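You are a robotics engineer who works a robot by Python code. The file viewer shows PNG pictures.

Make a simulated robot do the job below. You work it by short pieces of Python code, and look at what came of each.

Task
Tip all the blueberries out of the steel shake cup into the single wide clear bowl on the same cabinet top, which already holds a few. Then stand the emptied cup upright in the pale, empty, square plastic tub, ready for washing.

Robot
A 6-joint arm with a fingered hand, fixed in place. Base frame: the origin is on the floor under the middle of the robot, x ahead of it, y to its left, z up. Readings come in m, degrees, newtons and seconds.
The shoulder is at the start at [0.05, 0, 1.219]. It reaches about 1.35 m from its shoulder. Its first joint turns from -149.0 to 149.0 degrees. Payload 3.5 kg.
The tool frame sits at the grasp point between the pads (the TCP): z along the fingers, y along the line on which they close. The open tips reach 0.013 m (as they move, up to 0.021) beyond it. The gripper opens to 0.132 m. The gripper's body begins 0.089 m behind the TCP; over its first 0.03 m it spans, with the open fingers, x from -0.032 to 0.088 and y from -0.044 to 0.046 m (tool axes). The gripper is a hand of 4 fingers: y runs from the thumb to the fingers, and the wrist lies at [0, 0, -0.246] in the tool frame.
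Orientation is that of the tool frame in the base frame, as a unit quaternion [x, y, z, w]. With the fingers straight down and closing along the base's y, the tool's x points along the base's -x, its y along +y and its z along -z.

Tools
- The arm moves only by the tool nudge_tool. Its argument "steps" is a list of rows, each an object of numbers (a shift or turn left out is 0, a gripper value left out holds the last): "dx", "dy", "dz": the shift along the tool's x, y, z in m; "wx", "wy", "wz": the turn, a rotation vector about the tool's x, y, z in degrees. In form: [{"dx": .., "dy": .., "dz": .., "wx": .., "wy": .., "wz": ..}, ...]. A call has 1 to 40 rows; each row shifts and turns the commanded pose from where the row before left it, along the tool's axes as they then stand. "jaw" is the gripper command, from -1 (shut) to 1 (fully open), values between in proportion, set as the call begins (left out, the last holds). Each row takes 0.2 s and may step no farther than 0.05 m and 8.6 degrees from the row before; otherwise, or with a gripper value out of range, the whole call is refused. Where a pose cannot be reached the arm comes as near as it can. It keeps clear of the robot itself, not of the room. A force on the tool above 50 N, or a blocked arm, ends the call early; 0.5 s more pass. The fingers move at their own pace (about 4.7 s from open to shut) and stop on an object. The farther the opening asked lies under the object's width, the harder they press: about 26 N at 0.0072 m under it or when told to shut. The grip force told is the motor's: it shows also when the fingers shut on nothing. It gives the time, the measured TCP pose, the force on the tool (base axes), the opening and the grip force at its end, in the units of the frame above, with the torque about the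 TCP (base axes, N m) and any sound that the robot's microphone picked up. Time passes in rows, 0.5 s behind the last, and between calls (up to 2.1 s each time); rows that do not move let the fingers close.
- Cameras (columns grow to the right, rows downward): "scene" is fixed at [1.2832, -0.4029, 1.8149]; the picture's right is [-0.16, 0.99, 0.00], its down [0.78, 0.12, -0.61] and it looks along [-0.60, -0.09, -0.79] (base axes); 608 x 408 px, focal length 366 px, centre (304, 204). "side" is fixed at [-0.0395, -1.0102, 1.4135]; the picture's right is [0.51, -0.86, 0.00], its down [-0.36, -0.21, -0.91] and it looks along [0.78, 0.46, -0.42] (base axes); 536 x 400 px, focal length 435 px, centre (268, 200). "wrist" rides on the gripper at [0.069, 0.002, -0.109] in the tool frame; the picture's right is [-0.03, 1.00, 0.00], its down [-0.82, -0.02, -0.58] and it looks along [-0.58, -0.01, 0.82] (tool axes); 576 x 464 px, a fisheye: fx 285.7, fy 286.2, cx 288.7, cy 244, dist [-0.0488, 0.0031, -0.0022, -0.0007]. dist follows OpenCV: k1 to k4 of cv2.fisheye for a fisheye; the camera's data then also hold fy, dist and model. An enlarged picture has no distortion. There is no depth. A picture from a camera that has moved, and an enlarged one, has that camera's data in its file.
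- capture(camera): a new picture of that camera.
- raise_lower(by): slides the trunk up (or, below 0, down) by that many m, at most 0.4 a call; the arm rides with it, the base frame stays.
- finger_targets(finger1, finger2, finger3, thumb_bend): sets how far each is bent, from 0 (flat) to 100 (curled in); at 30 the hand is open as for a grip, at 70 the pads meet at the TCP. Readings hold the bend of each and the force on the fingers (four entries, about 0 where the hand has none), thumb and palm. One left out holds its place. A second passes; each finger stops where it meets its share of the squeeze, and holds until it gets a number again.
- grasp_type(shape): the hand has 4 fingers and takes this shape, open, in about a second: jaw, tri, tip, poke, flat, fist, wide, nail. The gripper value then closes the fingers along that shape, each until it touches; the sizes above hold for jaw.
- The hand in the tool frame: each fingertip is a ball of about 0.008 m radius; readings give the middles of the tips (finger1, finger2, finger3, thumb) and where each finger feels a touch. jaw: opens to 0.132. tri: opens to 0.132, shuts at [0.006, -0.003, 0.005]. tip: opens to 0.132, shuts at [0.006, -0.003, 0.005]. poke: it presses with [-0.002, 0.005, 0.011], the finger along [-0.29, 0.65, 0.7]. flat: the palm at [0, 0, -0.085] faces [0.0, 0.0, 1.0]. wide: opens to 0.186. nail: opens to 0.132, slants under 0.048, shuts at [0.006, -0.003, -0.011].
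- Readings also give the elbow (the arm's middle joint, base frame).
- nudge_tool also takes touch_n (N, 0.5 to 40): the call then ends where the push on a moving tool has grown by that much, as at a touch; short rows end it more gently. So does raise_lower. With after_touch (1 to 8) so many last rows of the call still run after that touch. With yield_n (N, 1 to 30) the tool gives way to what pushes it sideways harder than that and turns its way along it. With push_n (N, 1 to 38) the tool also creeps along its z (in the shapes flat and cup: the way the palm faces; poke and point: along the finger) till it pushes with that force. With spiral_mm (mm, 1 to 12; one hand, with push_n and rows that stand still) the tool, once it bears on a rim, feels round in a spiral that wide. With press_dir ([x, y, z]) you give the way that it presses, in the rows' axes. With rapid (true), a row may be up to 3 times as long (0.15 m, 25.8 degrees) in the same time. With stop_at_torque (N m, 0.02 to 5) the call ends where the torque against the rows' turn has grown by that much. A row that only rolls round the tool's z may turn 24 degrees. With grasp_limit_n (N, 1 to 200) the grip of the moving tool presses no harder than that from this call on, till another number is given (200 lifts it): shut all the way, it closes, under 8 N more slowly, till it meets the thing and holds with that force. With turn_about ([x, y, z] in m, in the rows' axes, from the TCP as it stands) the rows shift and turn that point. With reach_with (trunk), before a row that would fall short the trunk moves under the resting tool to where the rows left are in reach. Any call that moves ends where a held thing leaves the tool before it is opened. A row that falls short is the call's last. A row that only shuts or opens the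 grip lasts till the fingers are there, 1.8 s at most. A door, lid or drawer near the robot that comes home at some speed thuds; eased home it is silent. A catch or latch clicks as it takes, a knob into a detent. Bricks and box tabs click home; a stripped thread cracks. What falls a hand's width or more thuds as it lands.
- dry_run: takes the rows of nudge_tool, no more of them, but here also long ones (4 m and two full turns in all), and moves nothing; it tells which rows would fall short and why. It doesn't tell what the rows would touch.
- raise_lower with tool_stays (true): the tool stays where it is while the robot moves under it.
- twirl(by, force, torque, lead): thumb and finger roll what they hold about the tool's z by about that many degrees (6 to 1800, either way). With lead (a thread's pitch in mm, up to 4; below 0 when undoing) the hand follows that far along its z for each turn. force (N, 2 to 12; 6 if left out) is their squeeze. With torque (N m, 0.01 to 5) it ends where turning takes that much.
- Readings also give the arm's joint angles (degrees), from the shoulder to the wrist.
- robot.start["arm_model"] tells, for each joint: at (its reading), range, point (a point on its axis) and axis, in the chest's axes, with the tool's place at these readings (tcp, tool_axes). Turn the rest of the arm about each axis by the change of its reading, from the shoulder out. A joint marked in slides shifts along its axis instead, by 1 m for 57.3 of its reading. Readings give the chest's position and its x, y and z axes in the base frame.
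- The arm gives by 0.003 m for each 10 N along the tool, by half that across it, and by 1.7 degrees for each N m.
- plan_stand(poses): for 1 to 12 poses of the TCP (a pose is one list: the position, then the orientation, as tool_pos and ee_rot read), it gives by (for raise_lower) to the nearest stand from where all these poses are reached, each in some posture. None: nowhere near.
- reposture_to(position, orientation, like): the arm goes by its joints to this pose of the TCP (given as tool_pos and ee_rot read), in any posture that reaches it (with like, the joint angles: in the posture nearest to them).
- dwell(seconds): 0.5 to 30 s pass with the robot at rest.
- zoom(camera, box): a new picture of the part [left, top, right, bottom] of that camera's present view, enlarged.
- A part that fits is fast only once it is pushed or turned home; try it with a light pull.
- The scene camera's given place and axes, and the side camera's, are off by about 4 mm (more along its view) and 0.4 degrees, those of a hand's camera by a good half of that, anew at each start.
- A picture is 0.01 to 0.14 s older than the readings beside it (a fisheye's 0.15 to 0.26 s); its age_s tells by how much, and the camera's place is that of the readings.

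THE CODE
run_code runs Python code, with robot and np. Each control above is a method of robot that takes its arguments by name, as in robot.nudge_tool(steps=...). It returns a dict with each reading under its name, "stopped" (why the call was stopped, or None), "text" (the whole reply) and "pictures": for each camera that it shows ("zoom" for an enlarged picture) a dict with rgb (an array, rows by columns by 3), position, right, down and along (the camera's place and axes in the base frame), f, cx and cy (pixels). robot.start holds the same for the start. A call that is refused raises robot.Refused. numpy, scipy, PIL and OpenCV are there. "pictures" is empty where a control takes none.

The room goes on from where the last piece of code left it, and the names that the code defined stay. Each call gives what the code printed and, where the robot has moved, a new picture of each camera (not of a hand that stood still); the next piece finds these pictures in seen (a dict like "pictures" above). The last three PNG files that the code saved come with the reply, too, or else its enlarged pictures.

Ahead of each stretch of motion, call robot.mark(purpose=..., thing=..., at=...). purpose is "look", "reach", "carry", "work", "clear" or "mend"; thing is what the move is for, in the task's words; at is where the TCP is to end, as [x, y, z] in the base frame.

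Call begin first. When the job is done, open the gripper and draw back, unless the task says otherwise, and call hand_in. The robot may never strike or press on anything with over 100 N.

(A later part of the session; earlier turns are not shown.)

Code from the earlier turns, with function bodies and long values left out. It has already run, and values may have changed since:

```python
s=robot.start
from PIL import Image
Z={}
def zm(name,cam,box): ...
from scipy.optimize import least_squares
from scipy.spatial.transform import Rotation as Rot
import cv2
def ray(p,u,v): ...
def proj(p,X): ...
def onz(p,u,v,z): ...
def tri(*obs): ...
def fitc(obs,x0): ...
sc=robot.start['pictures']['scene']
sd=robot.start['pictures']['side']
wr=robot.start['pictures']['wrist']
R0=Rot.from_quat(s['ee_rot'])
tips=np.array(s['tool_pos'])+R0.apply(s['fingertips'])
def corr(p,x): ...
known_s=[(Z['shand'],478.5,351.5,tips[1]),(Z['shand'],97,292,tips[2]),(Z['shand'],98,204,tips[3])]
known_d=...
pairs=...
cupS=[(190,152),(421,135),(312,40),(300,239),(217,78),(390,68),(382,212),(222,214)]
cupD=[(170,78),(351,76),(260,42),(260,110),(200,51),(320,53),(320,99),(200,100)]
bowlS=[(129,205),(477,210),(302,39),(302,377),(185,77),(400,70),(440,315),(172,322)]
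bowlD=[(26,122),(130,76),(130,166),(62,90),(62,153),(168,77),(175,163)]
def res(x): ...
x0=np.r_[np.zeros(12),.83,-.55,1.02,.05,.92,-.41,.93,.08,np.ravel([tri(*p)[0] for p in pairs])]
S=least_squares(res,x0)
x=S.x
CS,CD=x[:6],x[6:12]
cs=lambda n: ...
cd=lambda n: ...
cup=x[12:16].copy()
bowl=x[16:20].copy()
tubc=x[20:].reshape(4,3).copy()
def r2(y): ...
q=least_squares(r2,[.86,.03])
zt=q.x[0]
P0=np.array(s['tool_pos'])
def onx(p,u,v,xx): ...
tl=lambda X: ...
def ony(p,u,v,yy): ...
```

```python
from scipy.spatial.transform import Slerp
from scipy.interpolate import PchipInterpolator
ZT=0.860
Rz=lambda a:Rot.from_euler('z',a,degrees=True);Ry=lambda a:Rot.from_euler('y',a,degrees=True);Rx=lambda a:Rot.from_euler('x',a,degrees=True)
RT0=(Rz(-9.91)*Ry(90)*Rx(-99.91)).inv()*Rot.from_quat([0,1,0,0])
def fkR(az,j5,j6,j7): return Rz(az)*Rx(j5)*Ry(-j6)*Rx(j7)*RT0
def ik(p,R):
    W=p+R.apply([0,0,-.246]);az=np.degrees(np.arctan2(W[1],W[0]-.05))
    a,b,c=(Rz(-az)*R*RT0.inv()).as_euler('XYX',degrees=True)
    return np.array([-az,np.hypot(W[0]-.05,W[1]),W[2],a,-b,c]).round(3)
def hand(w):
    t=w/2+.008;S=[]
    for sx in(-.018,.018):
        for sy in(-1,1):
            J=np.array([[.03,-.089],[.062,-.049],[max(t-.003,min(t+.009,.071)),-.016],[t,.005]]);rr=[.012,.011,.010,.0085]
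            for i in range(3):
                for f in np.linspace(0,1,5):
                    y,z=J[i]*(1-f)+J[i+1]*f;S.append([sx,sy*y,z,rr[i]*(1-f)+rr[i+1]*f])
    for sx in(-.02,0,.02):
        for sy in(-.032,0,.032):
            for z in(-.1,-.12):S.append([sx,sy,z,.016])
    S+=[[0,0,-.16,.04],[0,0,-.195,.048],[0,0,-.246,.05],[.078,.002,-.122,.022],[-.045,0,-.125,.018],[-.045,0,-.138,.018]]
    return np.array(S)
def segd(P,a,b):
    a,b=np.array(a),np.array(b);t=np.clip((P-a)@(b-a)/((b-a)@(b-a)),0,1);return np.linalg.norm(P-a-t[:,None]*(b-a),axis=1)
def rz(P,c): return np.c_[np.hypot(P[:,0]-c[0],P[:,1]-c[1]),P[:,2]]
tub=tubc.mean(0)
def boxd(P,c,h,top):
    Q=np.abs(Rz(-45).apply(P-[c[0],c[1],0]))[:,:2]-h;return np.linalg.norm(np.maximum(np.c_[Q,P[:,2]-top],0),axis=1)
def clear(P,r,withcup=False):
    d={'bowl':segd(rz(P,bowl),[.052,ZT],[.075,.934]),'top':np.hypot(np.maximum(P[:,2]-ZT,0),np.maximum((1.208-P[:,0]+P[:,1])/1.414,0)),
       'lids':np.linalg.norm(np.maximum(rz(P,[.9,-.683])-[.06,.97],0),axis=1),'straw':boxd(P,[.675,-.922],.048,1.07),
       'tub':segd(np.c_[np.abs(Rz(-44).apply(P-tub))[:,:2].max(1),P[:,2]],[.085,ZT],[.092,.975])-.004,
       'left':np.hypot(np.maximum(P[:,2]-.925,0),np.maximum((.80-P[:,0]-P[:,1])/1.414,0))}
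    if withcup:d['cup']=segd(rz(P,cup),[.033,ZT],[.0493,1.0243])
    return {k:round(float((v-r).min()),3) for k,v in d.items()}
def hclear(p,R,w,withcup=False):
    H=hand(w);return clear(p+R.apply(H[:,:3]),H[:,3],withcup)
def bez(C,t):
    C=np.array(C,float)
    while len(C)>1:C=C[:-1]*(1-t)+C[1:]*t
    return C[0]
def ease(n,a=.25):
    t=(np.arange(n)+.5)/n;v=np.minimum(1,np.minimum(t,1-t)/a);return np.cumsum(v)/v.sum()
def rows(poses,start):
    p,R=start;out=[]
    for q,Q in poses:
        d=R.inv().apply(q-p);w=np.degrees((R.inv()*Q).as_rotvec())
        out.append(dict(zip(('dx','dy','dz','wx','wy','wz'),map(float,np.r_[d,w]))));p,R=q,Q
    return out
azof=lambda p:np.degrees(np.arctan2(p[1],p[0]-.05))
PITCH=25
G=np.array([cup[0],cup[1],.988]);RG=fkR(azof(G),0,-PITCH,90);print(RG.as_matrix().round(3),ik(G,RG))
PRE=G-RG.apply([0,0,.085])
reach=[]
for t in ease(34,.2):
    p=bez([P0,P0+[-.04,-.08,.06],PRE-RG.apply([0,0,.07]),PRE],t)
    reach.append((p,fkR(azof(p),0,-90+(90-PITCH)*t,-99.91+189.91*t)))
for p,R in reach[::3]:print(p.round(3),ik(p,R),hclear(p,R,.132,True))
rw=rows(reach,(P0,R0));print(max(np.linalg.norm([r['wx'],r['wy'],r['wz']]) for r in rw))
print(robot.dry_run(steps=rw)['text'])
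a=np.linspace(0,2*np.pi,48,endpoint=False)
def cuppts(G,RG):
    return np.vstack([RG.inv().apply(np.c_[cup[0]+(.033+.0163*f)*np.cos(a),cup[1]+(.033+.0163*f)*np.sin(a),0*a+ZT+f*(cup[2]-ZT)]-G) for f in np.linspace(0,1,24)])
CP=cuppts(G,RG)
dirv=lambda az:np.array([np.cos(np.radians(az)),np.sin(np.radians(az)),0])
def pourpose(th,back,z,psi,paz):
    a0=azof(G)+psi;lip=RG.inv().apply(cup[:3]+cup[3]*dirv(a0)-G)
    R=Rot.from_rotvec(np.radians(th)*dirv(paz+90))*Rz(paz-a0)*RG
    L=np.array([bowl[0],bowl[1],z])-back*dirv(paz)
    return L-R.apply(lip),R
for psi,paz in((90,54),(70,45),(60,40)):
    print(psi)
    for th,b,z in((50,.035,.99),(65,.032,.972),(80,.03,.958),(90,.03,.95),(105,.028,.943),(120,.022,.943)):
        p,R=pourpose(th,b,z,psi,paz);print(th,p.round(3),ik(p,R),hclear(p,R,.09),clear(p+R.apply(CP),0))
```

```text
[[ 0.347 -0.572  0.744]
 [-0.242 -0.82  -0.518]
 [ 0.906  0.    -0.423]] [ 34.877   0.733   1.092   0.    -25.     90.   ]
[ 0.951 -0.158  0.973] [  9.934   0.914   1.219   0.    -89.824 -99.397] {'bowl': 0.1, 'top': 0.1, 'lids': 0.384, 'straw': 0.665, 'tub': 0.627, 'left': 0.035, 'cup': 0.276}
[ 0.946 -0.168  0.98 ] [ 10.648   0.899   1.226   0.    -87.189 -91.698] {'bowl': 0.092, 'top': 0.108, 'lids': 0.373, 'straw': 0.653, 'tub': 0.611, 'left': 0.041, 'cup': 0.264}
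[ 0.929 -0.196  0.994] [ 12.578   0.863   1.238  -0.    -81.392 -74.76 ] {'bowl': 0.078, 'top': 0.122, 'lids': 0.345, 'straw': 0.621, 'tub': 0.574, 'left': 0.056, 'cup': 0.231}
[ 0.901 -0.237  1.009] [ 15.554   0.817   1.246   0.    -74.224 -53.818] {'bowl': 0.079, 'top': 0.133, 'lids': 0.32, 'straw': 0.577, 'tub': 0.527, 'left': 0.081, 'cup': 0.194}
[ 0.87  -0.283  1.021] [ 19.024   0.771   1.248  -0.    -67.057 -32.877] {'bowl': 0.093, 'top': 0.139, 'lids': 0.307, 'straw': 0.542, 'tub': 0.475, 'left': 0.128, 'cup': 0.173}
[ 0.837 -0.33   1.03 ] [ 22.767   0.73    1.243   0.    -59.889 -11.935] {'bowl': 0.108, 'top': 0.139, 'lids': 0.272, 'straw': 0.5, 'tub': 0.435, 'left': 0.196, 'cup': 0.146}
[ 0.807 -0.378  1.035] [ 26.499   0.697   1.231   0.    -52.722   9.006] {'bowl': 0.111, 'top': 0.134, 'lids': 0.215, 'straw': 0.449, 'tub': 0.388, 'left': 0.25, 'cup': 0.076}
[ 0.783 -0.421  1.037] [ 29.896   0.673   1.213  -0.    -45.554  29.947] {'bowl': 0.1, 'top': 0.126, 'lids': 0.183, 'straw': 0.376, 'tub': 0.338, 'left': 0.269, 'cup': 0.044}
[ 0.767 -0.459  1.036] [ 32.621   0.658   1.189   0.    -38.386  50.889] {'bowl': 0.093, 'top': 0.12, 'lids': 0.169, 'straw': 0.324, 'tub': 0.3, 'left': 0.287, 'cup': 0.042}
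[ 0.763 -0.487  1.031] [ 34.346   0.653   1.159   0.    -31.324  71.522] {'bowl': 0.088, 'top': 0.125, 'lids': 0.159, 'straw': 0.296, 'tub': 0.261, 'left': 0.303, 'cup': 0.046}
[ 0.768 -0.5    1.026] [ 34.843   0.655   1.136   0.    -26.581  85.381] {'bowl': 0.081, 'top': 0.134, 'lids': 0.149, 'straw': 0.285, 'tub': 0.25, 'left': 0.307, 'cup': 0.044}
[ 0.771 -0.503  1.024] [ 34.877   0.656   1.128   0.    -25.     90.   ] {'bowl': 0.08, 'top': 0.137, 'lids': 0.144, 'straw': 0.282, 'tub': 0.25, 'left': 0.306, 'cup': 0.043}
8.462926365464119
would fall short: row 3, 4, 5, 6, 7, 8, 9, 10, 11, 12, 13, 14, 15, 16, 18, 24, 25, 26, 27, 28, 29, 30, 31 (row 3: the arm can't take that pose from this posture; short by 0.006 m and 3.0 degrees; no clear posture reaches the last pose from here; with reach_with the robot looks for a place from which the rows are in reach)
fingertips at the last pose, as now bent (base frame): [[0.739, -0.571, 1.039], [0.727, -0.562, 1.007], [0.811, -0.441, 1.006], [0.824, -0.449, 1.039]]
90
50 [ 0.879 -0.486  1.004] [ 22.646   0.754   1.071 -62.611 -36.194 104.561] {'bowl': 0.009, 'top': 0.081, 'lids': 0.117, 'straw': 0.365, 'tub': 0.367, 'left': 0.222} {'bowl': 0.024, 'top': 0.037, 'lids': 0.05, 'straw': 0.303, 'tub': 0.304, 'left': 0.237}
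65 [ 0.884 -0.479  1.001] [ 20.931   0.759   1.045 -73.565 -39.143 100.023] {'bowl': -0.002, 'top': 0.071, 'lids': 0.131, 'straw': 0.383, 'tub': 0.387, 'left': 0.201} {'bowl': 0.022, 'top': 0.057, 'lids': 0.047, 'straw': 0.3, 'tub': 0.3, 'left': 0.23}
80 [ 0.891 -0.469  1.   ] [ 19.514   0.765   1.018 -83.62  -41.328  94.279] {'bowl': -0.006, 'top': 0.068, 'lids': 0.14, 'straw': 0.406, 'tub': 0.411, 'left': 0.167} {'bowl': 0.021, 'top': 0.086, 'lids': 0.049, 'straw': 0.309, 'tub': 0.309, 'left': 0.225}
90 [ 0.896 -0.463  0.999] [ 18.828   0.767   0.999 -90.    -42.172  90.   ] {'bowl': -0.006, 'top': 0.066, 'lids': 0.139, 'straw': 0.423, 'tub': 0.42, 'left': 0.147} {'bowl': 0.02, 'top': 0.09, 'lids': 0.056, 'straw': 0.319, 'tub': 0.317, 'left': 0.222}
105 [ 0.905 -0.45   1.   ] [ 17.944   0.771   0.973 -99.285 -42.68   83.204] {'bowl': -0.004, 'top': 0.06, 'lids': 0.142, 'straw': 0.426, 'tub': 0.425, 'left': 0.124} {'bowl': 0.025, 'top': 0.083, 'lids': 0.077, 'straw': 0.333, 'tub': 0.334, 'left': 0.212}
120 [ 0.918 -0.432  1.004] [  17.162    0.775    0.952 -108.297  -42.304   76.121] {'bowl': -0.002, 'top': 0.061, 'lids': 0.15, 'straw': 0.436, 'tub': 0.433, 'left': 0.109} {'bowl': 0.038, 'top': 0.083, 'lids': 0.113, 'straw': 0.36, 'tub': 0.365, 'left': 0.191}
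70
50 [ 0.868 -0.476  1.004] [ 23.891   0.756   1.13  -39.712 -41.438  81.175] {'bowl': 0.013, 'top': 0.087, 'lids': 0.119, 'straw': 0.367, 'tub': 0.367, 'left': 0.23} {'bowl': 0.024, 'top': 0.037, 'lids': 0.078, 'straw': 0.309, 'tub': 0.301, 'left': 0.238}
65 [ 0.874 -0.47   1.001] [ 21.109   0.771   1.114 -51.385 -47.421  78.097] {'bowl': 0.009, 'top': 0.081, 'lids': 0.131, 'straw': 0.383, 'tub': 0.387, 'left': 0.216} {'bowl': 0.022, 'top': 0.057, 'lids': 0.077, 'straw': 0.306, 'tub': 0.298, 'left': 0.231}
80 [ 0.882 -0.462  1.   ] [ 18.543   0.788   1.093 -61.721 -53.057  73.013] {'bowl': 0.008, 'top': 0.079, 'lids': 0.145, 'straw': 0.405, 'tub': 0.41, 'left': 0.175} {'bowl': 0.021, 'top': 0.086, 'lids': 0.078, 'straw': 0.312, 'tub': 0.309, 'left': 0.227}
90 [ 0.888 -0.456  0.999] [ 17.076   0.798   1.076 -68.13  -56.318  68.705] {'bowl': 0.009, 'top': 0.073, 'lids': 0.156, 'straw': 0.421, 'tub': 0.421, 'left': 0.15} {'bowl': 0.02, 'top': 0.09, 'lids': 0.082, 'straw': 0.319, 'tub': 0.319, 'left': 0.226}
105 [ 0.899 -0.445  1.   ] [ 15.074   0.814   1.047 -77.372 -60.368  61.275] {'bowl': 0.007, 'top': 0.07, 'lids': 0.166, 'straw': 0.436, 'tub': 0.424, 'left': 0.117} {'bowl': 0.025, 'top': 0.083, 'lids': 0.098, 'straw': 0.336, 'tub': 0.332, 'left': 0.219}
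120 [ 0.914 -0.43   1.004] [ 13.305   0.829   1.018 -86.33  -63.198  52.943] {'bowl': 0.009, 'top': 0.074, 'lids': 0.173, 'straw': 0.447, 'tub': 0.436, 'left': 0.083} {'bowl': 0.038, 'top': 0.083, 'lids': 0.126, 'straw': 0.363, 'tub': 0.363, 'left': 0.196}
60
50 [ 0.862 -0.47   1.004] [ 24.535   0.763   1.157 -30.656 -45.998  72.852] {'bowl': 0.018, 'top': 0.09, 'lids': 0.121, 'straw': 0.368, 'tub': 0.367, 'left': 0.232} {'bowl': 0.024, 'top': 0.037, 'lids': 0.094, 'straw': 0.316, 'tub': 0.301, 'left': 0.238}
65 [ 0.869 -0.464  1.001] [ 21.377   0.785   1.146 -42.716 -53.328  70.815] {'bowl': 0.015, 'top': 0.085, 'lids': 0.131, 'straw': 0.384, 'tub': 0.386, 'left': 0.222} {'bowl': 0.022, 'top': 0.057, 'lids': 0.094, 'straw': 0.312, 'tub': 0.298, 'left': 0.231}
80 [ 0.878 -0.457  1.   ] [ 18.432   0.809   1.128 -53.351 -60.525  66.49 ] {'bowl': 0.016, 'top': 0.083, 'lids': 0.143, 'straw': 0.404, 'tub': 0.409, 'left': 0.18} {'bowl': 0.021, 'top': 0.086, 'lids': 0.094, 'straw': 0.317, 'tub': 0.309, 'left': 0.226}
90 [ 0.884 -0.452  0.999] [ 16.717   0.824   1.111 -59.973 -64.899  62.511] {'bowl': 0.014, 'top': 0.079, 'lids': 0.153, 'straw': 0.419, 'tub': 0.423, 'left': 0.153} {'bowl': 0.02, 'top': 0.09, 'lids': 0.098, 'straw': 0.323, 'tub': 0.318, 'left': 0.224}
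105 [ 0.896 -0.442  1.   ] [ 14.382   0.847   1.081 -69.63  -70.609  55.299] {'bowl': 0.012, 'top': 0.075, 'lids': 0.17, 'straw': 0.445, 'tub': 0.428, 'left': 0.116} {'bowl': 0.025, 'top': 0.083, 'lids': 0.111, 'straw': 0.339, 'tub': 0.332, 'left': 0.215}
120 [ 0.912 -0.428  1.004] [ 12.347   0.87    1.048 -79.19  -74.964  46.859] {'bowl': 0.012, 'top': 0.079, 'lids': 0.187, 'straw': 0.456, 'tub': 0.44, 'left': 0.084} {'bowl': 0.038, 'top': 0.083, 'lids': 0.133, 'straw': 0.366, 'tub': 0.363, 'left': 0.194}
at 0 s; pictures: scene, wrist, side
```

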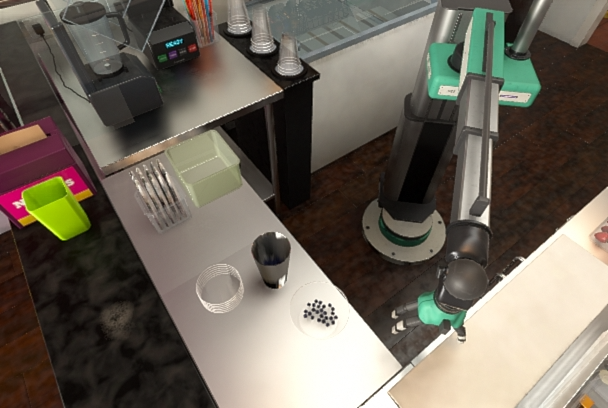

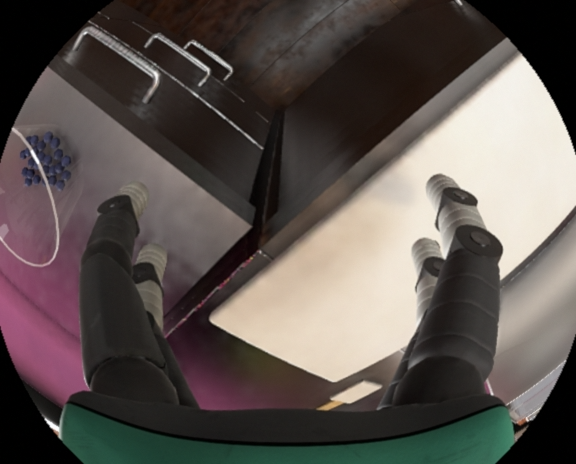

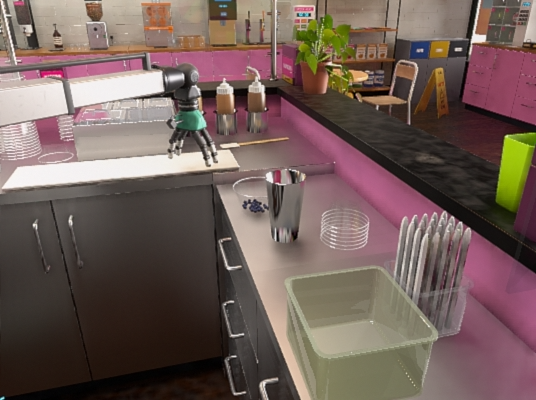

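```python
def dr(st,**k):
    try:
        r=robot.dry_run(steps=st,**k);return r['text'].split('\nfingertips')[0]
    except Exception as e: return 'ERR '+str(e)
for dz in(-.003,-.006,-.012,-.02,-.04,-.08,.006,.012,.02,.04,.08,.2): print(dz,dr([{'dz':dz}]))
print('steps',dr([{'dz':-.003}]*25))
print('steps',dr([{'dz':.003}]*25))
print('roll',dr([{'wz':8}]*24))
print('dx',dr([{'dx':.02}]*10))
print('dy',dr([{'dy':-.02}]*10))
print('rw',dr(rw,reach_with='trunk'))
print(robot.plan_stand(poses=[list(map(float,np.r_[PRE,RG.as_quat()]))])['text'])
print(robot.plan_stand(poses=[list(map(float,np.r_[G,RG.as_quat()]))])['text'])
print(robot.plan_stand(poses=[list(map(float,np.r_[G,RG.as_quat()])),list(map(float,np.r_[PRE,RG.as_quat()]))])['text'])
```

```text
-0.003 would fall short: row 1 (row 1: the arm can't take that pose from this posture; short by 0.003 m and 0.0 degrees; no clear posture reaches the last pose from here; with reach_with the robot looks for a place from which the rows are in reach)
-0.006 would fall short: row 1 (row 1: the arm can't take that pose from this posture; short by 0.006 m and 0.0 degrees; no clear posture reaches the last pose from here; with reach_with the robot looks for a place from which the rows are in reach)
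-0.012 would fall short: row 1 (row 1: the arm can't take that pose from this posture; short by 0.012 m and 0.0 degrees; no clear posture reaches the last pose from here; with reach_with the robot looks for a place from which the rows are in reach)
-0.02 would fall short: row 1 (row 1: the arm can't take that pose from this posture; short by 0.02 m and 0.0 degrees; no clear posture reaches the last pose from here; with reach_with the robot looks for a place from which the rows are in reach)
-0.04 would fall short: row 1 (row 1: the arm can't take that pose from this posture; short by 0.041 m and 0.0 degrees; no clear posture reaches the last pose from here; with reach_with the robot looks for a place from which the rows are in reach)
-0.08 would fall short: row 1 (row 1: the arm can't take that pose from this posture; short by 0.081 m and 0.0 degrees; no clear posture reaches the last pose from here; with reach_with the robot looks for a place from which the rows are in reach)
0.006 would fall short: row 1 (row 1: the arm can't take that pose from this posture; short by 0.006 m and 0.0 degrees; no clear posture reaches the last pose from here; with reach_with the robot looks for a place from which the rows are in reach)
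0.012 would fall short: row 1 (row 1: the arm can't take that pose from this posture; short by 0.012 m and 0.0 degrees; no clear posture reaches the last pose from here; with reach_with the robot looks for a place from which the rows are in reach)
0.02 would fall short: row 1 (row 1: the arm can't take that pose from this posture; short by 0.02 m and 0.0 degrees; no clear posture reaches the last pose from here; with reach_with the robot looks for a place from which the rows are in reach)
0.04 would fall short: row 1 (row 1: the arm can't take that pose from this posture; short by 0.039 m and 0.0 degrees; no clear posture reaches the last pose from here; with reach_with the robot looks for a place from which the rows are in reach)
0.08 would fall short: row 1 (row 1: the arm can't take that pose from this posture; short by 0.079 m and 0.0 degrees; no clear posture reaches the last pose from here; with reach_with the robot looks for a place from which the rows are in reach)
0.2 would fall short: row 1 (row 1: the arm can't take that pose from this posture; short by 0.199 m and 0.0 degrees; the last pose is in reach with the trunk moved by -0.2 m; with reach_with the robot looks for a place from which the rows are in reach)
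steps would fall short: row 1, 2, 4, 6, 7, 8, 10, 12, 13, 14, 16, 21, 23, 24, 25 (row 1: the arm can't take that pose from this posture; short by 0.003 m and 0.0 degrees; no clear posture reaches the last pose from here; with reach_with the robot looks for a place from which the rows are in reach)
steps would fall short: row 3, 5, 9, 11, 15, 17, 18, 19, 20, 22 (row 3: the arm can't take that pose from this posture; short by 0.003 m and 0.0 degrees; no clear posture reaches the last pose from here; with reach_with the robot looks for a place from which the rows are in reach)
roll every row is in reach
dx every row is in reach
dy every row is in reach
rw would fall short: row 3, 4, 5, 6, 7, 8, 9, 10, 11, 12, 13, 14, 15, 16, 18, 24, 25, 26, 27, 28, 29, 30, 31 (row 3: the arm can't take that pose from this posture; short by 0.006 m and 3.0 degrees; no clear posture reaches the last pose from here; with reach_with the robot looks for a place from which the rows are in reach)
by: None
by: None
by: None
at 0 s; pictures: scene, wrist, side
```

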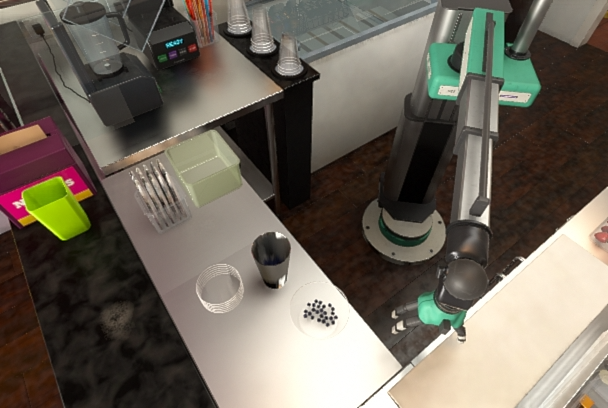

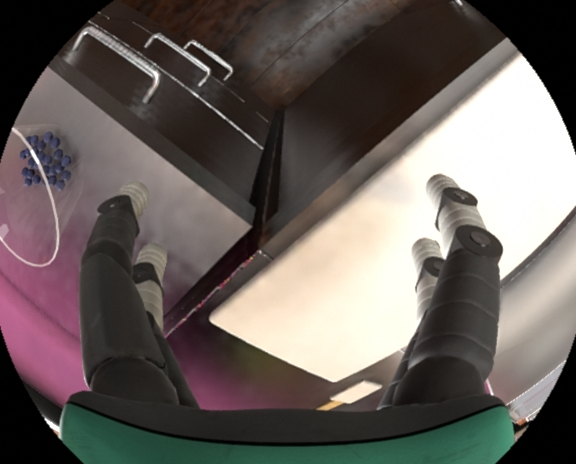

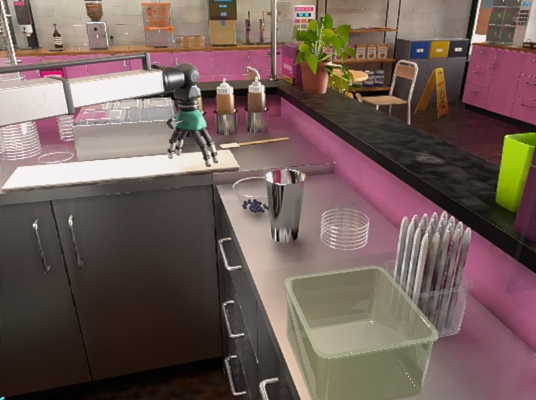

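```python
def drf(st):
    r=robot.dry_run(steps=st);return r['text']
print(drf([{'dz':-.0025}]*40))
print(drf([{'dz':.0025}]*40))
print(drf([{'dz':-.002}]*40))
print(drf([{'dz':-.04},{},{},{}]))
print(drf([{'dz':-.15},{},{},{}]))
print(drf([{'dz':.15},{},{},{}]))
print(drf([{'wy':8},{},{},{'wy':8},{},{'wy':8},{}]))
r=robot.dry_run(steps=[{'dz':.1}]);print({k:v for k,v in r.items() if k!='pictures'})
import inspect
print([m for m in dir(robot) if not m.startswith('_')])
```

```text
would fall short: row 4, 6, 10, 12, 16, 18, 20, 23, 28, 32, 34, 38 (row 4: the arm can't take that pose from this posture; short by 0.005 m and 0.0 degrees; no clear posture reaches the last pose from here; with reach_with the robot looks for a place from which the rows are in reach)
fingertips at the last pose, as now bent (base frame): [[0.934, -0.083, 1.068], [0.97, -0.083, 1.068], [0.97, -0.231, 1.068], [0.934, -0.231, 1.068]]
would fall short: row 2, 5, 7, 9, 11, 13, 15, 17, 22, 24, 26, 30, 33, 35, 37, 39 (row 2: the arm can't take that pose from this posture; short by 0.005 m and 0.0 degrees; the last pose is in reach with the trunk moved by -0.1 m; with reach_with the robot looks for a place from which the rows are in reach)
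fingertips at the last pose, as now bent (base frame): [[0.934, -0.083, 0.868], [0.97, -0.083, 0.868], [0.97, -0.231, 0.868], [0.934, -0.231, 0.868]]
would fall short: row 2, 4, 6, 8, 10, 12, 14, 16, 18, 20, 22, 24, 26, 28, 30, 32, 34, 36, 38, 40 (row 2: the arm can't take that pose from this posture; short by 0.004 m and 0.0 degrees; no clear posture reaches the last pose from here; with reach_with the robot looks for a place from which the rows are in reach)
fingertips at the last pose, as now bent (base frame): [[0.934, -0.083, 1.048], [0.97, -0.083, 1.048], [0.97, -0.231, 1.048], [0.934, -0.231, 1.048]]
would fall short: row 1 (row 1: the arm can't take that pose from this posture; short by 0.041 m and 0.0 degrees; no clear posture reaches the last pose from here; with reach_with the robot looks for a place from which the rows are in reach)
fingertips at the last pose, as now bent (base frame): [[0.934, -0.083, 1.008], [0.97, -0.083, 1.008], [0.97, -0.231, 1.008], [0.934, -0.231, 1.008]]
would fall short: row 1, 2, 3, 4 (row 1: the arm can't take that pose from this posture; short by 0.151 m and 0.0 degrees; no clear posture reaches the last pose from here; with reach_with the robot looks for a place from which the rows are in reach)
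fingertips at the last pose, as now bent (base frame): [[0.934, -0.083, 1.118], [0.97, -0.083, 1.118], [0.97, -0.231, 1.118], [0.934, -0.231, 1.118]]
would fall short: row 1, 2, 3, 4 (row 1: the arm can't take that pose from this posture; short by 0.149 m and 0.0 degrees; the last pose is in reach with the trunk moved by -0.15 m; with reach_with the robot looks for a place from which the rows are in reach)
fingertips at the last pose, as now bent (base frame): [[0.934, -0.084, 0.818], [0.97, -0.083, 0.818], [0.97, -0.231, 0.818], [0.934, -0.232, 0.818]]
would fall short: row 4, 6 (row 4: the arm can't take that pose from this posture; short by 0.002 m and 8.0 degrees; no clear posture reaches the last pose from here; it does with the tool turned by [0.0, -30.0, 0.0] degrees about the base axes; with reach_with the robot looks for a place from which the rows are in reach)
fingertips at the last pose, as now bent (base frame): [[0.933, -0.083, 0.975], [0.966, -0.083, 0.961], [0.966, -0.231, 0.961], [0.933, -0.231, 0.975]]
{'stopped': None, 'text': "would fall short: row 1 (row 1: the arm can't take that pose from this posture; short by 0.099 m and 0.0 degrees; the last pose is in reach with the trunk moved by -0.1 m; with reach_with the robot looks for a place from which the rows are in reach)\nfingertips at the last pose, as now bent (base frame): [[0.934, -0.083, 0.868], [0.97, -0.083, 0.868], [0.97, -0.231, 0.868], [0.934, -0.231, 0.868]]", 'would fall short': "row 1 (row 1: the arm can't take that pose from this posture; short by 0.099 m and 0.0 degrees; the last pose is in reach with the trunk moved by -0.1 m; with reach_with the robot looks for a place from which the rows are in reach)", 'fingertips at the last pose, as now bent (base frame)': [[0.934, -0.083, 0.868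], [0.97, -0.083, 0.868], [0.97, -0.231, 0.868], [0.934, -0.231, 0.868]]}
['Refused', 'start']
at 0 s; pictures: scene, wrist, side
```

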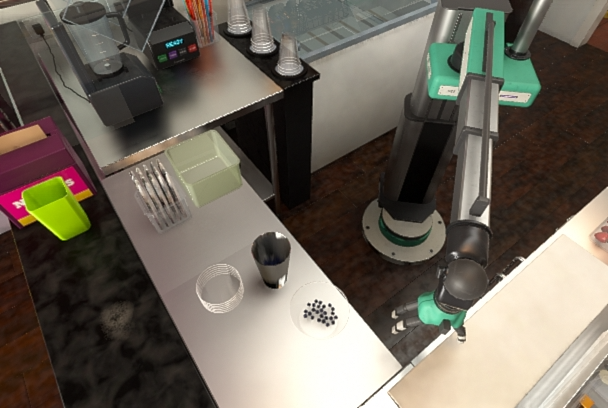

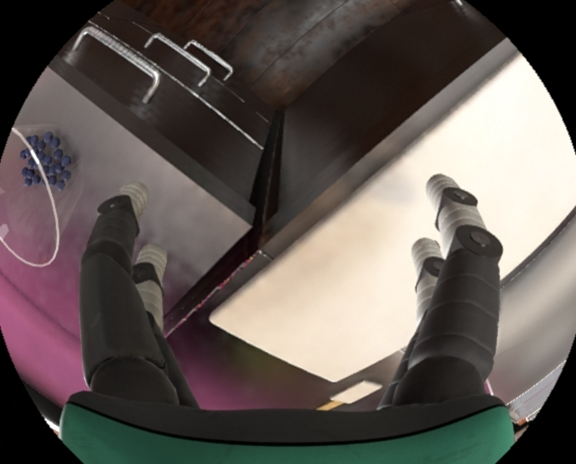

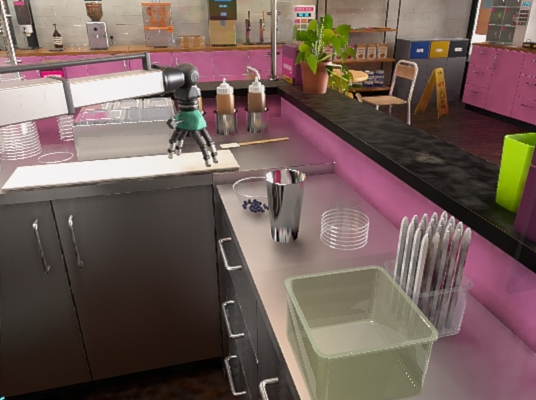

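```python
LW=.2463
R0=Rot.from_quat([0,1,0,0]);P0=np.array([.9516,-.1575,.9727]);H0=P0[2]+LW
def fk(az,r,h,j5,j6,j7):
    R=fkR(az,j5,j6,j7);return np.array([.05,0,h])+r*dirv(az)+R.apply([0,0,LW]),R
azG=azof(G);rG=np.hypot(G[0]-.05,G[1]);r0=np.hypot(P0[0]-.05,P0[1])
reach=[]
for t in ease(30,.17):
    j6=-90+(90-PITCH)*t;rt=r0+(rG-.10-r0)*t
    reach.append(fk(-9.91+(azG+9.91)*t,rt-LW*np.cos(np.radians(j6)),H0,0,j6,-99.91+189.91*t))
pe=reach[-1][0]
for t in ease(6,.3): reach.append((pe+t*(.04*dirv(azG)+[0,0,-.055]),RG))
for p,R in reach[::3]+reach[-1:]:print(p.round(3),ik(p,R),hclear(p,R,.132,True))
rw=rows(reach,(P0,R0));print(max(np.linalg.norm([r['wx'],r['wy'],r['wz']]) for r in rw))
print(dr(rw))
from scipy.optimize import brentq
def pourH(th,b,z,paz,H):
    f=lambda psi:(lambda p,R:(p+R.apply([0,0,-LW]))[2]-H)(*pourpose(th,b,z,psi,paz))
    psi=brentq(f,5,150);return pourpose(th,b,z,psi,paz)+(psi,)
for H in(1.105,1.117):
  for th,b,z,paz in((30,.05,1.01,48),(50,.035,.99,48),(65,.032,.972,48),(80,.03,.958,50),(90,.03,.95,52),(105,.028,.941,56),(120,.022,.938,62)):
    p,R,psi=pourH(th,b,z,paz,H);print(th,round(psi),p.round(3),ik(p,R),hclear(p,R,.09),clear(p+R.apply(CP),0))
```

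```text
[ 0.951 -0.159  0.973] [ 10.008   0.914   1.219  -0.    -89.744 -99.162] {'bowl': 0.098, 'top': 0.099, 'lids': 0.383, 'straw': 0.664, 'tub': 0.626, 'left': 0.034, 'cup': 0.275}
[ 0.943 -0.181  0.973] [ 11.483   0.894   1.219   0.    -85.906 -87.947] {'bowl': 0.076, 'top': 0.101, 'lids': 0.359, 'straw': 0.64, 'tub': 0.598, 'left': 0.034, 'cup': 0.253}
[ 0.926 -0.225  0.978] [ 14.373   0.855   1.219   0.    -78.382 -65.965] {'bowl': 0.05, 'top': 0.102, 'lids': 0.32, 'straw': 0.593, 'tub': 0.552, 'left': 0.042, 'cup': 0.206}
[ 0.907 -0.268  0.987] [ 17.38    0.816   1.219   0.    -70.551 -43.087] {'bowl': 0.051, 'top': 0.103, 'lids': 0.3, 'straw': 0.556, 'tub': 0.507, 'left': 0.072, 'cup': 0.176}
[ 0.885 -0.31   1.   ] [ 20.388   0.778   1.219  -0.    -62.72  -20.208] {'bowl': 0.063, 'top': 0.106, 'lids': 0.292, 'straw': 0.526, 'tub': 0.473, 'left': 0.13, 'cup': 0.163}
[ 0.861 -0.351  1.018] [ 23.396   0.742   1.219   0.    -54.89    2.671] {'bowl': 0.074, 'top': 0.111, 'lids': 0.235, 'straw': 0.486, 'tub': 0.436, 'left': 0.203, 'cup': 0.115}
[ 0.835 -0.39   1.039] [ 26.404   0.709   1.219  -0.    -47.059  25.55 ] {'bowl': 0.08, 'top': 0.123, 'lids': 0.195, 'straw': 0.431, 'tub': 0.391, 'left': 0.22, 'cup': 0.06}
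[ 0.807 -0.427  1.063] [ 29.412   0.679   1.219   0.    -39.228  48.429] {'bowl': 0.094, 'top': 0.146, 'lids': 0.183, 'straw': 0.368, 'tub': 0.357, 'left': 0.252, 'cup': 0.056}
[ 0.778 -0.462  1.091] [ 32.419   0.652   1.219   0.    -31.398  71.308] {'bowl': 0.126, 'top': 0.185, 'lids': 0.193, 'straw': 0.323, 'tub': 0.306, 'left': 0.303, 'cup': 0.073}
[ 0.756 -0.485  1.111] [ 34.484   0.636   1.219   0.    -26.024  87.009] {'bowl': 0.16, 'top': 0.221, 'lids': 0.205, 'straw': 0.302, 'tub': 0.277, 'left': 0.336, 'cup': 0.093}
[ 0.755 -0.491  1.111] [ 34.877   0.636   1.215  -0.    -25.     90.   ] {'bowl': 0.164, 'top': 0.224, 'lids': 0.203, 'straw': 0.296, 'tub': 0.271, 'left': 0.342, 'cup': 0.093}
[ 0.777 -0.506  1.074] [ 34.877   0.663   1.178   0.    -25.     90.   ] {'bowl': 0.123, 'top': 0.187, 'lids': 0.16, 'straw': 0.281, 'tub': 0.263, 'left': 0.321, 'cup': 0.055}
[ 0.785 -0.512  1.06 ] [ 34.877   0.673   1.164  -0.    -25.     90.   ] {'bowl': 0.107, 'top': 0.173, 'lids': 0.144, 'straw': 0.276, 'tub': 0.261, 'left': 0.314, 'cup': 0.042}
9.006911850156046
would fall short: row 31, 32, 33, 34, 35, 36 (row 31: the arm can't take that pose from this posture; short by 0.003 m and 0.0 degrees; no clear posture reaches the last pose from here; it does with the tool turned by [9.0, 12.0, 0.0] degrees about the base axes; with reach_with the robot looks for a place from which the rows are in reach)
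30 84 [ 0.86  -0.492  1.003] [ 25.598   0.739   1.105 -42.509 -34.094 104.805] {'bowl': 0.019, 'top': 0.093, 'lids': 0.107, 'straw': 0.344, 'tub': 0.336, 'left': 0.241} {'bowl': 0.024, 'top': 0.016, 'lids': 0.073, 'straw': 0.317, 'tub': 0.314, 'left': 0.258}
50 79 [ 0.871 -0.479  1.004] [ 23.044   0.753   1.105 -49.987 -39.424  91.675] {'bowl': 0.011, 'top': 0.085, 'lids': 0.12, 'straw': 0.366, 'tub': 0.367, 'left': 0.226} {'bowl': 0.024, 'top': 0.037, 'lids': 0.069, 'straw': 0.306, 'tub': 0.301, 'left': 0.238}
65 73 [ 0.877 -0.473  1.001] [ 21.499   0.767   1.105 -52.885 -44.229  78.851] {'bowl': 0.007, 'top': 0.08, 'lids': 0.128, 'straw': 0.383, 'tub': 0.387, 'left': 0.215} {'bowl': 0.022, 'top': 0.057, 'lids': 0.067, 'straw': 0.304, 'tub': 0.298, 'left': 0.231}
80 67 [ 0.887 -0.466  1.   ] [ 19.989   0.783   1.105 -55.45  -48.594  65.088] {'bowl': 0.011, 'top': 0.081, 'lids': 0.138, 'straw': 0.404, 'tub': 0.412, 'left': 0.183} {'bowl': 0.021, 'top': 0.086, 'lids': 0.061, 'straw': 0.31, 'tub': 0.309, 'left': 0.226}
90 62 [ 0.894 -0.461  0.999] [ 18.954   0.796   1.105 -56.961 -51.931  55.344] {'bowl': 0.014, 'top': 0.078, 'lids': 0.146, 'straw': 0.42, 'tub': 0.418, 'left': 0.163} {'bowl': 0.02, 'top': 0.09, 'lids': 0.061, 'straw': 0.318, 'tub': 0.317, 'left': 0.223}
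105 52 [ 0.906 -0.451  0.998] [ 16.958   0.824   1.105 -59.506 -58.891  40.257] {'bowl': 0.012, 'top': 0.078, 'lids': 0.16, 'straw': 0.433, 'tub': 0.421, 'left': 0.133} {'bowl': 0.023, 'top': 0.081, 'lids': 0.072, 'straw': 0.333, 'tub': 0.334, 'left': 0.21}
120 35 [ 0.921 -0.435  0.999] [ 14.269   0.87    1.105 -62.816 -70.676  23.82 ] {'bowl': 0.021, 'top': 0.088, 'lids': 0.177, 'straw': 0.448, 'tub': 0.435, 'left': 0.101} {'bowl': 0.034, 'top': 0.078, 'lids': 0.099, 'straw': 0.359, 'tub': 0.367, 'left': 0.184}
30 78 [ 0.86  -0.492  1.003] [ 27.229   0.738   1.117 -30.256 -32.33   91.185] {'bowl': 0.019, 'top': 0.093, 'lids': 0.102, 'straw': 0.341, 'tub': 0.335, 'left': 0.243} {'bowl': 0.024, 'top': 0.016, 'lids': 0.073, 'straw': 0.317, 'tub': 0.314, 'left': 0.259}
50 75 [ 0.871 -0.479  1.004] [ 23.859   0.754   1.117 -43.372 -38.957  84.444] {'bowl': 0.012, 'top': 0.086, 'lids': 0.117, 'straw': 0.366, 'tub': 0.367, 'left': 0.229} {'bowl': 0.024, 'top': 0.037, 'lids': 0.069, 'straw': 0.306, 'tub': 0.301, 'left': 0.238}
65 69 [ 0.877 -0.473  1.001] [ 22.008   0.769   1.117 -48.033 -44.611  73.639] {'bowl': 0.01, 'top': 0.081, 'lids': 0.126, 'straw': 0.382, 'tub': 0.388, 'left': 0.219} {'bowl': 0.022, 'top': 0.057, 'lids': 0.067, 'straw': 0.304, 'tub': 0.298, 'left': 0.231}
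80 63 [ 0.887 -0.466  1.   ] [ 20.275   0.788   1.117 -51.621 -49.782  60.997] {'bowl': 0.014, 'top': 0.082, 'lids': 0.136, 'straw': 0.404, 'tub': 0.413, 'left': 0.186} {'bowl': 0.021, 'top': 0.086, 'lids': 0.061, 'straw': 0.31, 'tub': 0.309, 'left': 0.226}
90 58 [ 0.894 -0.461  0.999] [ 19.115   0.803   1.117 -53.635 -53.715  51.756] {'bowl': 0.014, 'top': 0.079, 'lids': 0.143, 'straw': 0.419, 'tub': 0.417, 'left': 0.166} {'bowl': 0.02, 'top': 0.09, 'lids': 0.061, 'straw': 0.318, 'tub': 0.317, 'left': 0.223}
105 47 [ 0.906 -0.451  0.998] [ 16.96    0.835   1.117 -56.772 -61.857  37.13 ] {'bowl': 0.013, 'top': 0.08, 'lids': 0.158, 'straw': 0.434, 'tub': 0.421, 'left': 0.134} {'bowl': 0.023, 'top': 0.081, 'lids': 0.072, 'straw': 0.333, 'tub': 0.334, 'left': 0.21}
120 28 [ 0.921 -0.435  0.999] [ 14.179   0.893   1.117 -60.424 -76.447  20.317] {'bowl': 0.026, 'top': 0.092, 'lids': 0.176, 'straw': 0.451, 'tub': 0.437, 'left': 0.1} {'bowl': 0.034, 'top': 0.078, 'lids': 0.099, 'straw': 0.359, 'tub': 0.367, 'left': 0.184}
at 0 s; pictures: scene, wrist, side
```

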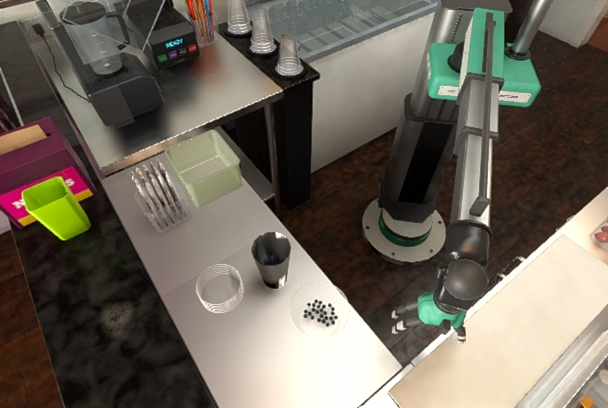

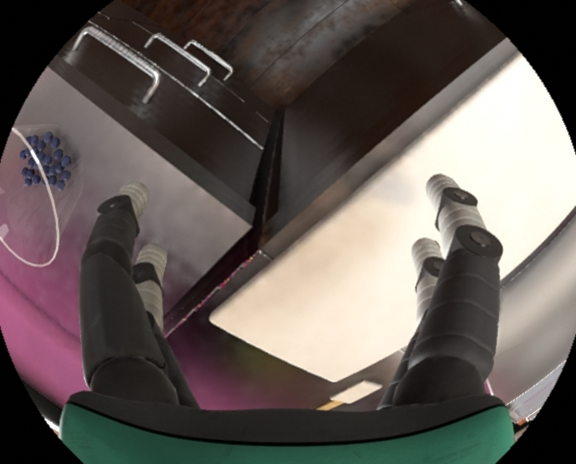

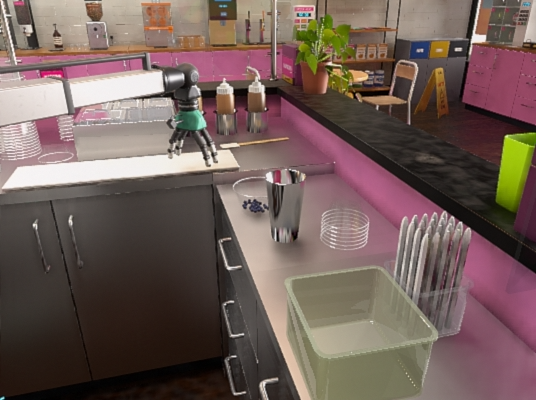

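```python
T1=np.r_[ease(33,.17),np.ones(5)];T2=np.r_[np.zeros(30),ease(8,.35)]
reach=[]
for t,u in zip(T1,T2):
    j6=-90+(90-PITCH)*t;rt=r0+(rG-.10-r0)*t
    p,R=fk(-9.91+(azG+9.91)*t,rt-LW*np.cos(np.radians(j6)),H0,0,j6,-99.91+189.91*t)
    reach.append((p+u*(.04*dirv(azG)+[0,0,-.06]),R))
rw=rows(reach,(P0,R0));print(max(np.linalg.norm([r['wx'],r['wy'],r['wz']]) for r in rw))
fl=lambda p:[float(v) for v in p]
robot.mark(purpose='reach',thing='steel shake cup',at=fl(G))
r=robot.nudge_tool(steps=rw);print(r['text'])
CMD=reach[-1]
def pose(r):return np.array(r['tool_pos']),Rot.from_quat(r['ee_rot'])
def err(r,c):
    p,R=pose(r);print('err',(p-c[0]).round(4),np.degrees((R*c[1].inv()).as_rotvec()).round(2))
err(r,CMD)
```

```text
8.178624065744467
time_s: 6.8
tool_pos: [0.7582, -0.4865, 1.1108]
ee_rot: [0.815, -0.234, 0.503, 0.167]
force: [0.5, 0.0, 0.3]
wrist_torque: [0.01, 0.02, 0.0]
gripper_width: 0.1319
gripper_force: 0.2
shape: jaw
bend: [30.0, 30.0, 30.0, 30.0]
finger forces: [0.1, 0.1, 0.0, 0.0, 0.0, 0.0]
fingertips: [[0.0177, 0.0742, 0.005], [-0.0188, 0.0738, 0.0055], [-0.0176, -0.0742, 0.0051], [0.0178, -0.0731, 0.0051]]
joint angles: [34.5, 0.0, 3.3, 5.7, -0.2, -26.0, 87.8]
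elbow: [0.4929, -0.3039, 1.2183]
out of reach, approached as far as the arm can: row 32 (row 32: the arm can't take that pose from this posture; short by 0.008 m and 2.0 degrees)
joints allow a turn about the tool's z of: [80.0, -260.0]
trunk travel left (down, up): [-0.884, 0.086]
chest position: [-0.0002, -0.0006, 1.22]
chest axes: [[1.0, 0.0, 0.0001], [0.0, 1.0, 0.0], [-0.0001, 0.0, 1.0]]
err [-0.027   0.0259  0.0559] [-1.18  2.01  1.5 ]
at 7 s; pictures: scene, wrist, side
```

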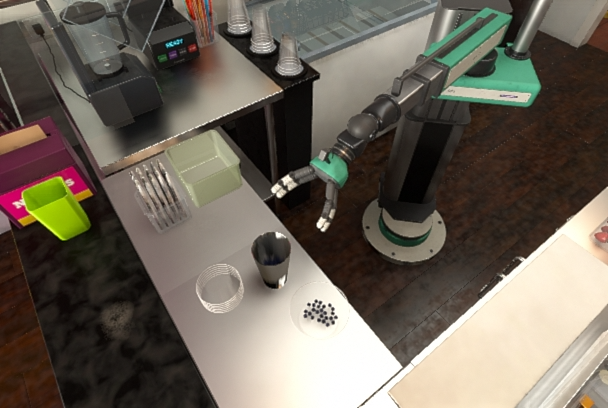

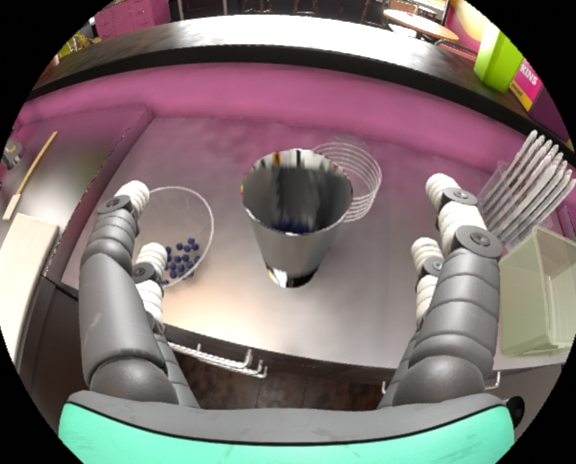

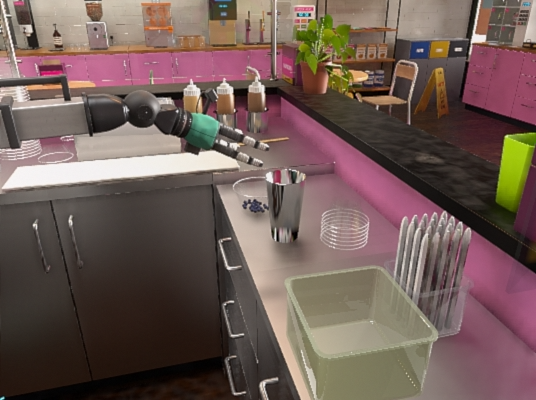

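```python
W1=seen['wrist']
def circ(c,z,r):return np.c_[c[0]+r*np.cos(a),c[1]+r*np.sin(a),0*a+z]
def overlay(p,sets,name,k=2):
    im=cv2.resize(p['rgb'],None,fx=k,fy=k,interpolation=cv2.INTER_CUBIC)
    for P in sets:
        for u,v in proj(p,P):
            if abs(u)<5000 and abs(v)<5000: cv2.circle(im,(int(round(u*k)),int(round(v*k))),2,(255,0,0),-1)
    Image.fromarray(im).save(name)
overlay(W1,[circ(cup,cup[2],cup[3]),circ(cup,ZT,.033),circ(bowl,bowl[2],bowl[3]),tubc],'o1.png')
p=zm('w1cup','wrist',[215,135,385,300]);overlay(p,[circ(cup,cup[2],cup[3]),circ(cup,ZT,.033)],'o2.png')
```

```text
w1cup {'f': 877.5, 'cx': 246.5, 'cy': 382.8}
at 7 s; pictures: o1.png, o2.png
```

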